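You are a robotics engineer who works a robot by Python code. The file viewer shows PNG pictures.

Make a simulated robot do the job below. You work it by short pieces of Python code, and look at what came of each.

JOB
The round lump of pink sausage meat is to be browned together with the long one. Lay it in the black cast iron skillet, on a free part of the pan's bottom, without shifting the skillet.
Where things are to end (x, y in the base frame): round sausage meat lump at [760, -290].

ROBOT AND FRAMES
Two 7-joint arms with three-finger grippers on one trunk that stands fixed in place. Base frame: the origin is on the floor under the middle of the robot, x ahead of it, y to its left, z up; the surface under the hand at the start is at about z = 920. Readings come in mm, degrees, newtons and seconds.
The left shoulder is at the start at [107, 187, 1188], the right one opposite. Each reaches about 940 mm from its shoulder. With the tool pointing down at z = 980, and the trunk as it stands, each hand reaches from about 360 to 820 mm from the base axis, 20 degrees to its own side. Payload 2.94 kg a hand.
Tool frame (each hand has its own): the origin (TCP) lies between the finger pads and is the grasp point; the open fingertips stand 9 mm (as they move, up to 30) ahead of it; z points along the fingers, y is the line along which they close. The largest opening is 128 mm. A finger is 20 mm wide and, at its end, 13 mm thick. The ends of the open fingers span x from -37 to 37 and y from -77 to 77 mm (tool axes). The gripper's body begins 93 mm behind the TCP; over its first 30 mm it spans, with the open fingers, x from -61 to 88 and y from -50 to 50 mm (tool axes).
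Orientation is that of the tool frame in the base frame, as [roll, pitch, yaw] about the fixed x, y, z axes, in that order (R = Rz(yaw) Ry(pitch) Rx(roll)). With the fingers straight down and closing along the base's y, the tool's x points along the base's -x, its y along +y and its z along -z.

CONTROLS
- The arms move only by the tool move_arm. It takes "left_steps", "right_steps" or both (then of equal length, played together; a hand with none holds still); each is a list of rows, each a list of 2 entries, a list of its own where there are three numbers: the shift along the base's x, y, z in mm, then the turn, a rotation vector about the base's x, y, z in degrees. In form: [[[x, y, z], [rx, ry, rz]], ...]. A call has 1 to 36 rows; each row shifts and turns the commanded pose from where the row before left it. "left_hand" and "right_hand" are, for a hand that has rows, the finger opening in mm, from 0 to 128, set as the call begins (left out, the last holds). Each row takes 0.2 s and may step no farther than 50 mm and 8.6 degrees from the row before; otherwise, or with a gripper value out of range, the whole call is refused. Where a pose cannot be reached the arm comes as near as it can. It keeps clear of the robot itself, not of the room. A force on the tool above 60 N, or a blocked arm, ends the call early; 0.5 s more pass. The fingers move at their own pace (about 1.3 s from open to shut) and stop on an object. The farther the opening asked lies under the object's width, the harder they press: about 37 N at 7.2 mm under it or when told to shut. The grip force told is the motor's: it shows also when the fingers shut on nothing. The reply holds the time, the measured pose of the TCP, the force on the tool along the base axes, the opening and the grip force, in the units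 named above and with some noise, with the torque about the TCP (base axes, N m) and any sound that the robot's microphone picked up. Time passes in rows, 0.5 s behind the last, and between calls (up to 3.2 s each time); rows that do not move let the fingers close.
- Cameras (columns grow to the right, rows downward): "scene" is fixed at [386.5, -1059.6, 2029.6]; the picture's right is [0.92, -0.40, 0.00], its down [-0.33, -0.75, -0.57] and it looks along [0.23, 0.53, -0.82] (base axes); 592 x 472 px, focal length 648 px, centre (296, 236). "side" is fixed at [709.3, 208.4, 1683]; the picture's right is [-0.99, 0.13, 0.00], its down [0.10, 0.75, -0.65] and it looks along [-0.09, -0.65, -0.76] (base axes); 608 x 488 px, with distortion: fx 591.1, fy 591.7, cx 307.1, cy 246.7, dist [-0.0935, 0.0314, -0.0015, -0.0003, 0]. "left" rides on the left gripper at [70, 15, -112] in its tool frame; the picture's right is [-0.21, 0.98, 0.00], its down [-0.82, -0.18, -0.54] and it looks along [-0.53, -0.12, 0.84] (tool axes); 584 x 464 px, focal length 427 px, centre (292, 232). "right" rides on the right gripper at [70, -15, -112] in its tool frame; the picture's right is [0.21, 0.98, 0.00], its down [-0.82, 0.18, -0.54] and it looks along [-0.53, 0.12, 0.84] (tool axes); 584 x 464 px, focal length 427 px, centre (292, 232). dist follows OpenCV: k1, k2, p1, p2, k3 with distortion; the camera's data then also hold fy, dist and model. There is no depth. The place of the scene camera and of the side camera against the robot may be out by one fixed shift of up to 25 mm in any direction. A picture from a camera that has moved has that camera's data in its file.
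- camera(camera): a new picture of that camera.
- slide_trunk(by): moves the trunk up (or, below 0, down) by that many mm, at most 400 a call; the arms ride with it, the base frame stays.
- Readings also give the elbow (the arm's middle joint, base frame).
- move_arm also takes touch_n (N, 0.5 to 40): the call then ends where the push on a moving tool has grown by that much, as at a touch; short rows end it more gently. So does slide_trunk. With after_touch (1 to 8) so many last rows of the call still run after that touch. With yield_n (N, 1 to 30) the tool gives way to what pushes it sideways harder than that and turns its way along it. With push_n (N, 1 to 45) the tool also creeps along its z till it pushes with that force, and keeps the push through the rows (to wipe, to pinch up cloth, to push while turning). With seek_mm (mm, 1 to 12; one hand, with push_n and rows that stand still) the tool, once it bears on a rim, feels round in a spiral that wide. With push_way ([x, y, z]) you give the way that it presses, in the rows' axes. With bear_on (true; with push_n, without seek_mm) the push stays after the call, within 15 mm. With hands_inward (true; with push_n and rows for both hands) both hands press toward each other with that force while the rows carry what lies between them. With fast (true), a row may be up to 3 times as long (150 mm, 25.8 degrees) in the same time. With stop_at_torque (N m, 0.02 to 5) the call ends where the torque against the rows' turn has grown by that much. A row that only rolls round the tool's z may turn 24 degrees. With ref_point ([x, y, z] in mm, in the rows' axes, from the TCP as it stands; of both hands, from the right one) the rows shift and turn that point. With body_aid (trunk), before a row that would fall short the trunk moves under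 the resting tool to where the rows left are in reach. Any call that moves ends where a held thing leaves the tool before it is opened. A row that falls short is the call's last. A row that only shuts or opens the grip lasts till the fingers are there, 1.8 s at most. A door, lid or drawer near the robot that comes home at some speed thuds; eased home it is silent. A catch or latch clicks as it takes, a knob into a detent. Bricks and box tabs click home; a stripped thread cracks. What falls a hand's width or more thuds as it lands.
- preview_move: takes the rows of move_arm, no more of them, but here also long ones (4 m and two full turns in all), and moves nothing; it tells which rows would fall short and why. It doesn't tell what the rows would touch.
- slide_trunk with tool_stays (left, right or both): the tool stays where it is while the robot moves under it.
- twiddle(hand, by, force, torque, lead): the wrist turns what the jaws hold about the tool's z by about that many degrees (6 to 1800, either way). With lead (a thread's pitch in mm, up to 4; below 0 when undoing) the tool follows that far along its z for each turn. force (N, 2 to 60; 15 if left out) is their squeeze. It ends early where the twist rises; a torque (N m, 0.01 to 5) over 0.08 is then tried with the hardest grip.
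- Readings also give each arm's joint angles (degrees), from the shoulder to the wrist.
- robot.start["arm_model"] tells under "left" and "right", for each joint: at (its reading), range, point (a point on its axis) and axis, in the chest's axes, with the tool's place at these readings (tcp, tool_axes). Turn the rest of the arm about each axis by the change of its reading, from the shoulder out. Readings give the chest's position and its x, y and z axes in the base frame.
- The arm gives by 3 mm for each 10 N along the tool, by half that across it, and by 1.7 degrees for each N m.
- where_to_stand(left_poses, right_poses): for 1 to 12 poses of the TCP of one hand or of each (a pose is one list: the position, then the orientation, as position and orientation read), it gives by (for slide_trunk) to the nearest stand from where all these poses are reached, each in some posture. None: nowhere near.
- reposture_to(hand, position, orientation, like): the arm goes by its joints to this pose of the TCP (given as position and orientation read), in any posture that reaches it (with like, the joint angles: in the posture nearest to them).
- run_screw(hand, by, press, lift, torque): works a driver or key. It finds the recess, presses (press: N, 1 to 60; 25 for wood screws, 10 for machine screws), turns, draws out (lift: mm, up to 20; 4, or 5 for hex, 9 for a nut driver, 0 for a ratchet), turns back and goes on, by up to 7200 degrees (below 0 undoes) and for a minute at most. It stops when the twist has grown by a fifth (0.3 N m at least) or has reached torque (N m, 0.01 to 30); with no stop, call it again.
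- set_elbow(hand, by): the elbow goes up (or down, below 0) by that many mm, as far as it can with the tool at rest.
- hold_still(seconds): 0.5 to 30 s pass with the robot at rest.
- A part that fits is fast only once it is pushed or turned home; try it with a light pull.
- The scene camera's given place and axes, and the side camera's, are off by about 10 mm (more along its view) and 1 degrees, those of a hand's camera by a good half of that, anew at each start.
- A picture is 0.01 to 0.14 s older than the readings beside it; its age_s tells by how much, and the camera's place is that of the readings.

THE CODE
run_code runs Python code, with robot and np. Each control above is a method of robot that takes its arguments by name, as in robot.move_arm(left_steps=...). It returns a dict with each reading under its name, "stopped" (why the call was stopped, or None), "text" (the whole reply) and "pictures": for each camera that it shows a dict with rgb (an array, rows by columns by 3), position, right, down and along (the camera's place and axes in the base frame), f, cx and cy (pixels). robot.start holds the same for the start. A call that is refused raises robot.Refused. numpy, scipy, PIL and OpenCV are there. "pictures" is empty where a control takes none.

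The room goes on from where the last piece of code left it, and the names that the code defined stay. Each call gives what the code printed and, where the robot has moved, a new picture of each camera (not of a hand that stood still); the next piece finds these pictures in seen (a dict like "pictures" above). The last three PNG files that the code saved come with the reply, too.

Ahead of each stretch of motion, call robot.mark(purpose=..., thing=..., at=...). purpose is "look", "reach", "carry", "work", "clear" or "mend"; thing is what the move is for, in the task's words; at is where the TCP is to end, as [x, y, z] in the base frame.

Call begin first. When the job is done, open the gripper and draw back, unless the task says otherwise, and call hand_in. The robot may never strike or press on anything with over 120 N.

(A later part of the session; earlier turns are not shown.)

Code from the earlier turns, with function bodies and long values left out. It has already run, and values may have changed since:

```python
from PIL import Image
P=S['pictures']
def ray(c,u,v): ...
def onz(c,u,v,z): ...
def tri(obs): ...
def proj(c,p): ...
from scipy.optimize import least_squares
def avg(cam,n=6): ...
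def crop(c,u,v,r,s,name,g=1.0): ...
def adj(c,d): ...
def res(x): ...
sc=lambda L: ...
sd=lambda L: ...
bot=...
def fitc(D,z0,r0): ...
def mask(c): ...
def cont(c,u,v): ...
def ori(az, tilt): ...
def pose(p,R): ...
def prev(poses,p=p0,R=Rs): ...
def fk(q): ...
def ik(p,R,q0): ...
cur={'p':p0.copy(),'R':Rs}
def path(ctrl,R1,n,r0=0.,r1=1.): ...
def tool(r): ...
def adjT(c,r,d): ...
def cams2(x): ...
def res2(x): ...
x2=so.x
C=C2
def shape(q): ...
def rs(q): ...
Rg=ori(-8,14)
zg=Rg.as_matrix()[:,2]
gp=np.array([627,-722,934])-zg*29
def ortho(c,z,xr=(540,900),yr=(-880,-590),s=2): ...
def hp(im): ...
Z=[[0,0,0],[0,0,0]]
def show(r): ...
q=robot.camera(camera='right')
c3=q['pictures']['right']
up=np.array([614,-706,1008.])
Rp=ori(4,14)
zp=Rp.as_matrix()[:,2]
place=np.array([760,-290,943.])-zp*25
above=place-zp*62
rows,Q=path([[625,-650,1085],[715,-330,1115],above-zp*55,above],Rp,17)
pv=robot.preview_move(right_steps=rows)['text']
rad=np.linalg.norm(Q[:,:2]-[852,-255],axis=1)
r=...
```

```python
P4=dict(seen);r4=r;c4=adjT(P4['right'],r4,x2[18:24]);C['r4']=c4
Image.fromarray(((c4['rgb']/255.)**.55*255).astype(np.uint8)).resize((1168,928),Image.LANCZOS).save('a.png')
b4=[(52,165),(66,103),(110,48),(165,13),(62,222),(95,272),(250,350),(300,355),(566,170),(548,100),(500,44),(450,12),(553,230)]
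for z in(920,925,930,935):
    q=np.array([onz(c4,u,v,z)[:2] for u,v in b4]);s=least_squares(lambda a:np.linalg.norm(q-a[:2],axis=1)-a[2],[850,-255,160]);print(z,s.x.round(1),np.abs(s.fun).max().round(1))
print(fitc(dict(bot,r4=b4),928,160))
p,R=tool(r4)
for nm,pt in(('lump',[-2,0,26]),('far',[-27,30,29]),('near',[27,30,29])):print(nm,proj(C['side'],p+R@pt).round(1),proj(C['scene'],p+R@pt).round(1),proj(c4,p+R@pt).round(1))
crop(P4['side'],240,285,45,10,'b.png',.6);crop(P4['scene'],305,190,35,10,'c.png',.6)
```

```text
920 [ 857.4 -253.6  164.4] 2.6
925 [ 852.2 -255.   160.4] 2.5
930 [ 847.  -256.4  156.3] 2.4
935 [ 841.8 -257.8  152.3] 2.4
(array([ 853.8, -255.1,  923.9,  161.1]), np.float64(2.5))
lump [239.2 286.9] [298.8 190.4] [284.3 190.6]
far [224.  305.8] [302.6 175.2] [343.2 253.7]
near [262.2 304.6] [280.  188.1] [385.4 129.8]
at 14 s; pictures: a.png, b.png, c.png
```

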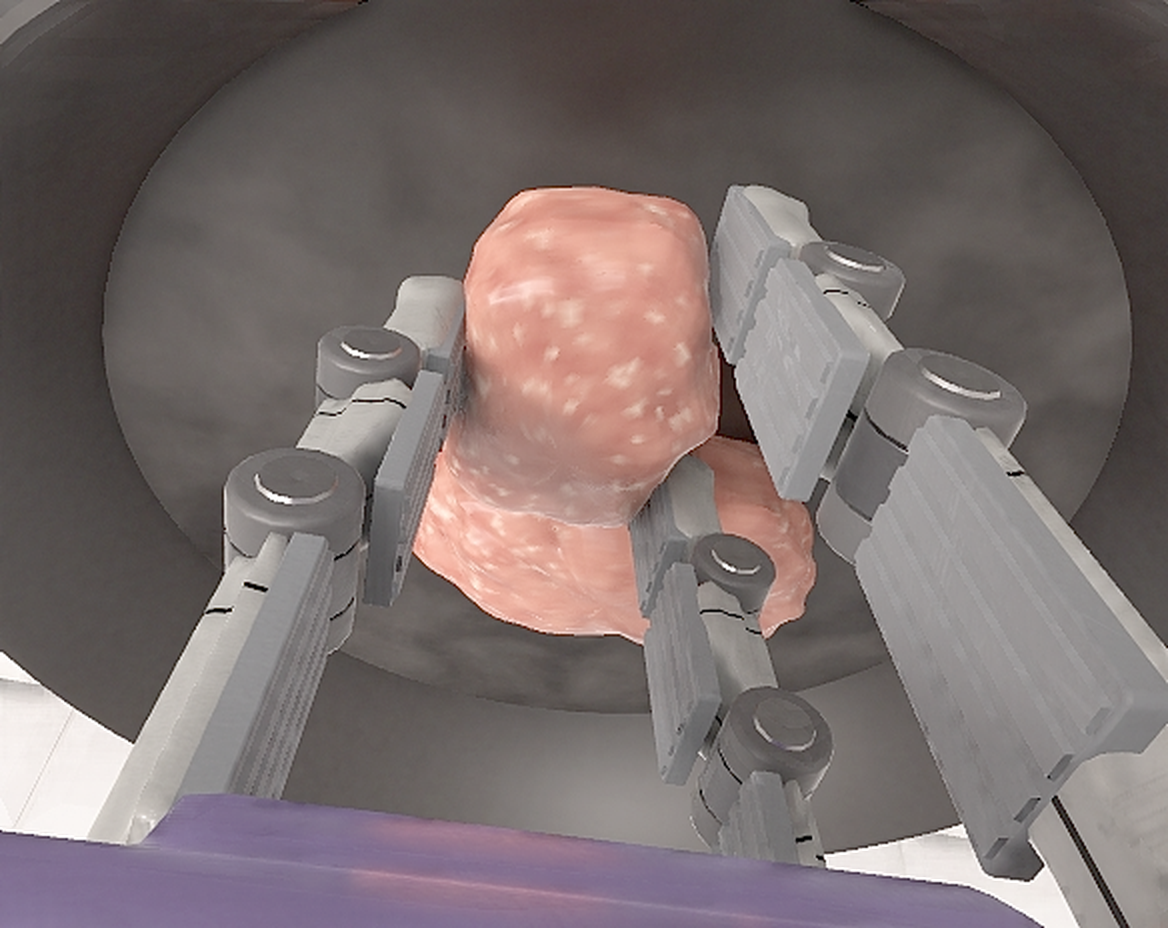

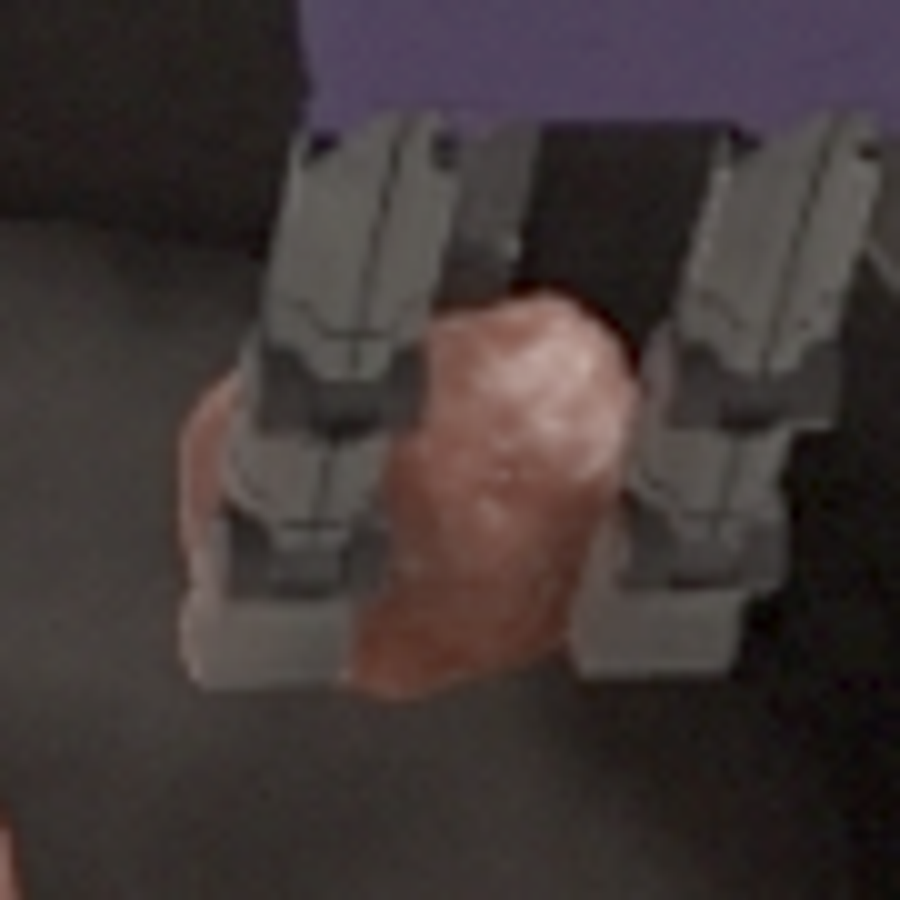

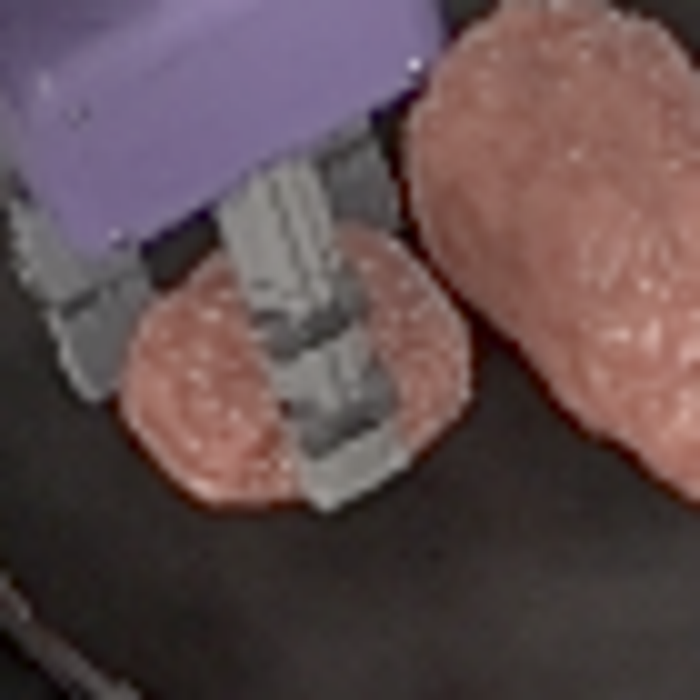

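```python
off=Rp.apply([-3,0,26]);place=np.array([760-off[0],-290-off[1],966.5]);print(place)
rows,Q=path([place],Rp,12)
robot.mark(purpose='carry',thing='round sausage meat lump',at=place.round().tolist())
r=robot.move_arm(right_steps=rows+[Z,Z],touch_n=3.5);show(r)
cur.update(p=place if not r['stopped'] else np.array(r['right_position']))
```

```text
[ 750.82155636 -290.6418193   966.5       ]
{'stopped': "stopped in row 12 (right hand): the force on the tool changed by as much as was asked; the commanded pose now lies on the row's line, as far along as the tool got", 'time_s': 17.3, 'right_position': [749.6, -290.9, 972.3], 'right_orientation': [-180.0, 13.8, -176.0], 'right_ft_force': [-0.6, 0.4, 0.7], 'right_moment': [-0.06, -0.02, -0.01], 'right_grip_width': 38.9, 'right_finger_force': 2.8} []
at 17 s; pictures: scene, right, side
```

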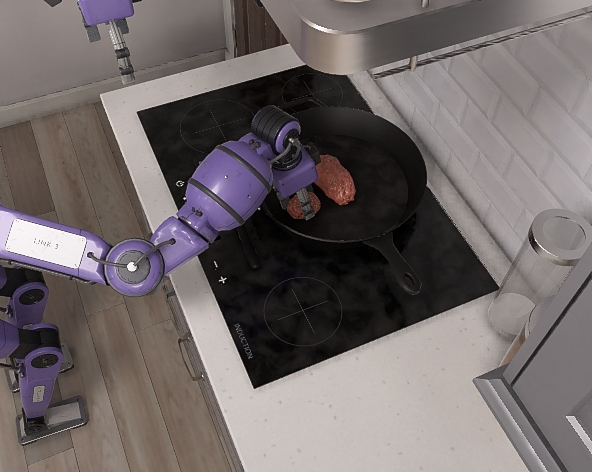

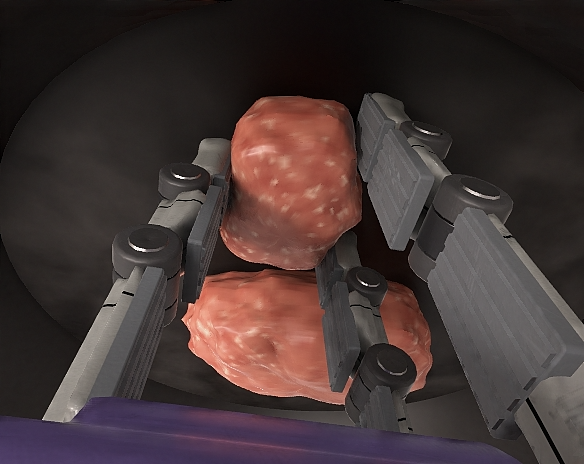

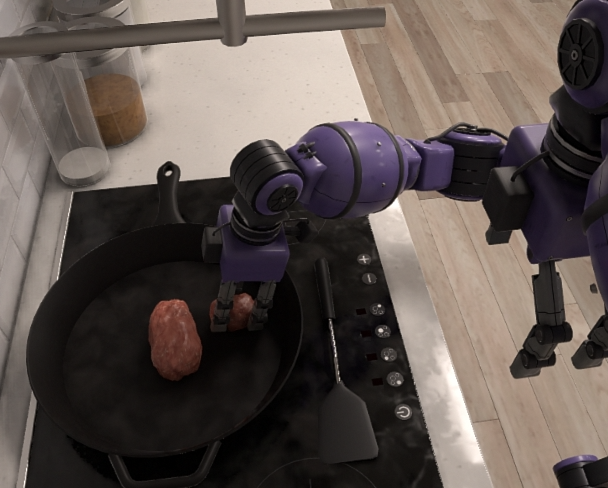

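```python
end=np.array([610,-370,1150.])
robot.mark(purpose='clear',thing='round sausage meat lump',at=end.tolist())
rows,Q=path([cur['p']-zp*120,cur['p']-zp*175,end],ori(0,8),12)
print(np.c_[Q,np.linalg.norm(Q[:,:2]-[852,-255],axis=1)].round())
pv=robot.preview_move(right_steps=[Z]*4+rows)['text'];print(pv)
if 'every row' in pv:
    r=robot.move_arm(right_steps=[Z]*4+rows,right_hand=80);show(r);cur.update(p=end,R=ori(0,8))
```

```text
[[ 750. -291.  972.  109.]
 [ 748. -291.  977.  110.]
 [ 745. -291.  992.  113.]
 [ 739. -292. 1013.  119.]
 [ 732. -293. 1040.  126.]
 [ 722. -296. 1069.  136.]
 [ 707. -302. 1099.  152.]
 [ 687. -313. 1123.  175.]
 [ 665. -329. 1137.  201.]
 [ 643. -345. 1145.  227.]
 [ 626. -358. 1148.  249.]
 [ 614. -367. 1150.  263.]
 [ 610. -370. 1150.  268.]]
right hand would fall short: row 10, 11 (row 10: the arm would meet the robot's body; short by 34.0 mm and 1.0 degrees; another posture of the arm reaches the last pose; with body_aid the robot looks for a place from which the rows are in reach)
at 17 s; pictures: scene, side
```

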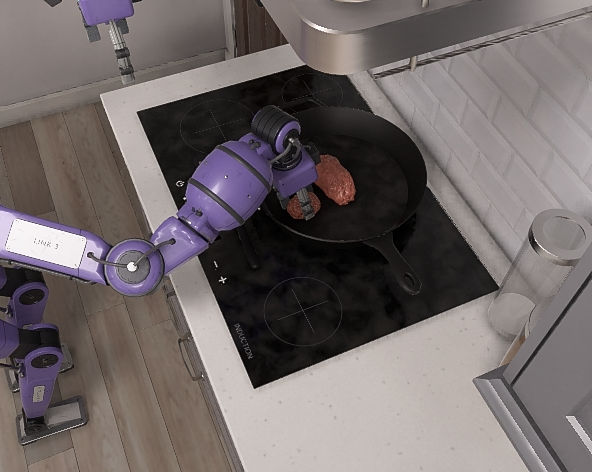

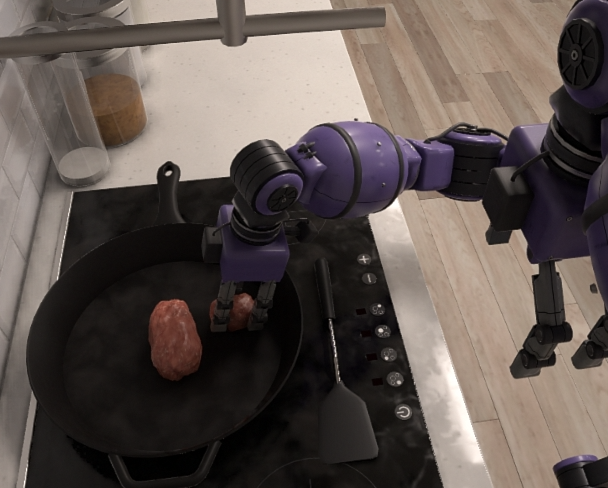

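```python
for end in([670,-375,1125.],[690,-340,1125.],[713,-293,1118.]):
    end=np.array(end)
    rows,Q=path([cur['p']-zp*100,cur['p']-zp*140,end],Rp,10)
    pv=robot.preview_move(right_steps=[Z]*4+rows)['text'];print(end,pv)
    if 'every row' in pv:
        robot.mark(purpose='clear',thing='round sausage meat lump',at=end.tolist())
        r=robot.move_arm(right_steps=[Z]*4+rows,right_hand=80);print(r['text']);cur.update(p=end);break
```

```text
[ 670. -375. 1125.] every row is in reach
time_s: 21.2
left_position: [485.5, -58.7, 1255.4]
left_orientation: [-180.0, 0.0, -179.9]
left_ft_force: [0.7, -0.2, -0.1]
left_moment: [0.05, 0.02, -0.02]
left_grip_width: 128.1
left_finger_force: 0.0
left_joint angles: [140.3, 43.7, -58.7, 88.8, -64.9, 114.1, -94.4]
left_elbow: [430.6, 238.9, 1345.1]
right_position: [670.1, -373.3, 1126.5]
right_orientation: [-180.0, 13.8, -175.9]
right_ft_force: [0.3, 1.0, -0.4]
right_moment: [0.02, 0.05, 0.0]
right_grip_width: 79.9
right_finger_force: 0.0
right_joint angles: [91.7, 74.4, -22.2, 81.3, 75.8, -111.1, 18.2]
right_elbow: [344.6, -467.6, 1172.0]
right joints allow a turn about the tool's z of: [150.0, -190.0]
trunk travel left (down, up): [-381.0, 166.0]
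chest position: [60.1, 0.6, 1172.1]
chest axes: [[0.8643, 0.0, -0.5029], [0.0001, 1.0, 0.0], [0.5029, -0.0001, 0.8643]]
at 21 s; pictures: scene, right, side
```

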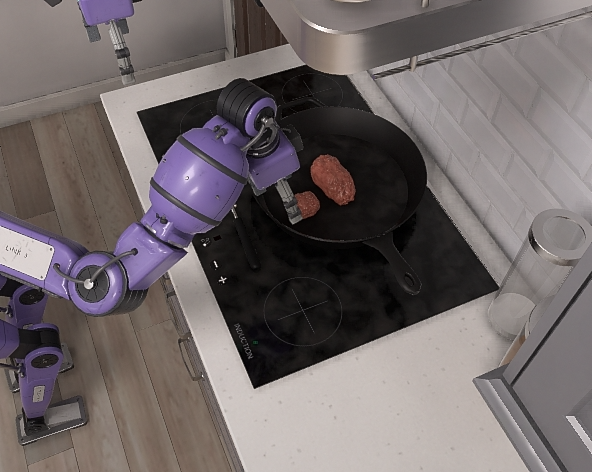

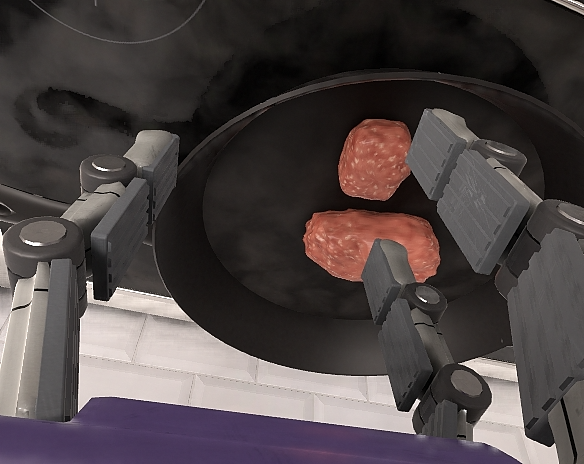

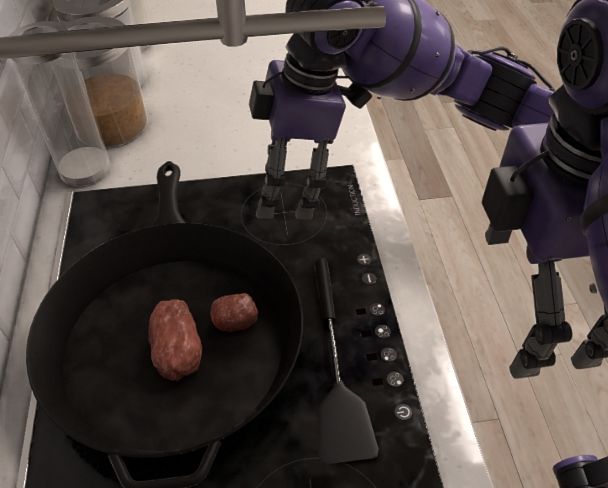

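```python
c5=adjT(seen['right'],r,x2[18:24])
print(tri([(c5,376,159),(C['side'],234,312.5)]),onz(C['side'],234,312.5,945),onz(c5,376,159,945))
g=lambda im:((im.mean(2)/255.)**.5*255).astype(np.uint8)
a,b=g(P['side']['rgb']),g(seen['side']['rgb'])
Image.fromarray(np.dstack([a,b,b])).resize((1216,976)).save('a.png')
```

```text
(array([ 759.6, -289.3,  942.2]), [1.0, 1.0]) [ 760.28586606 -288.04298449  945.        ] [ 756.70173202 -290.07236791  945.        ]
at 21 s; pictures: a.png
```

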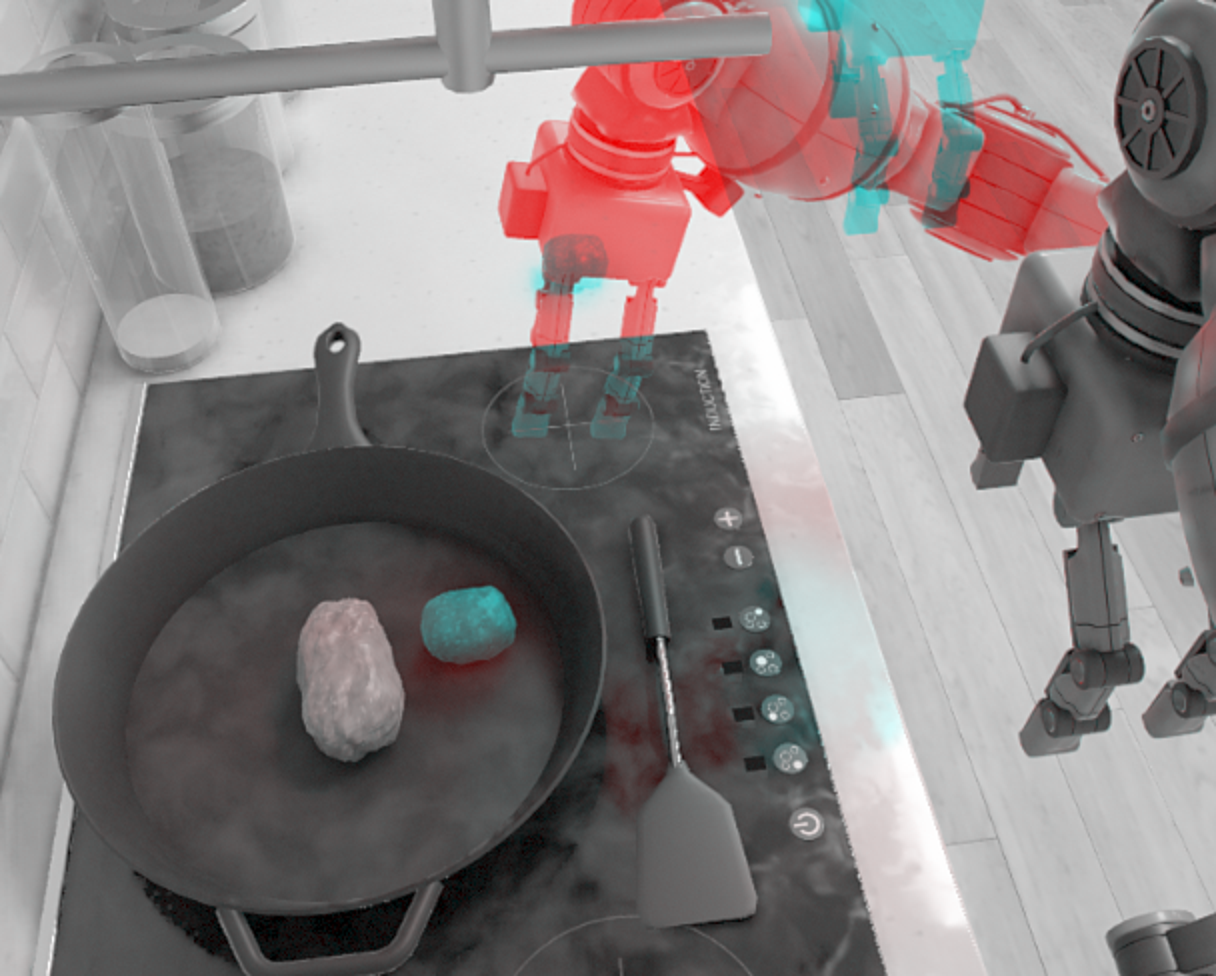

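Request:
hand_in()

```text
Handed in.
```

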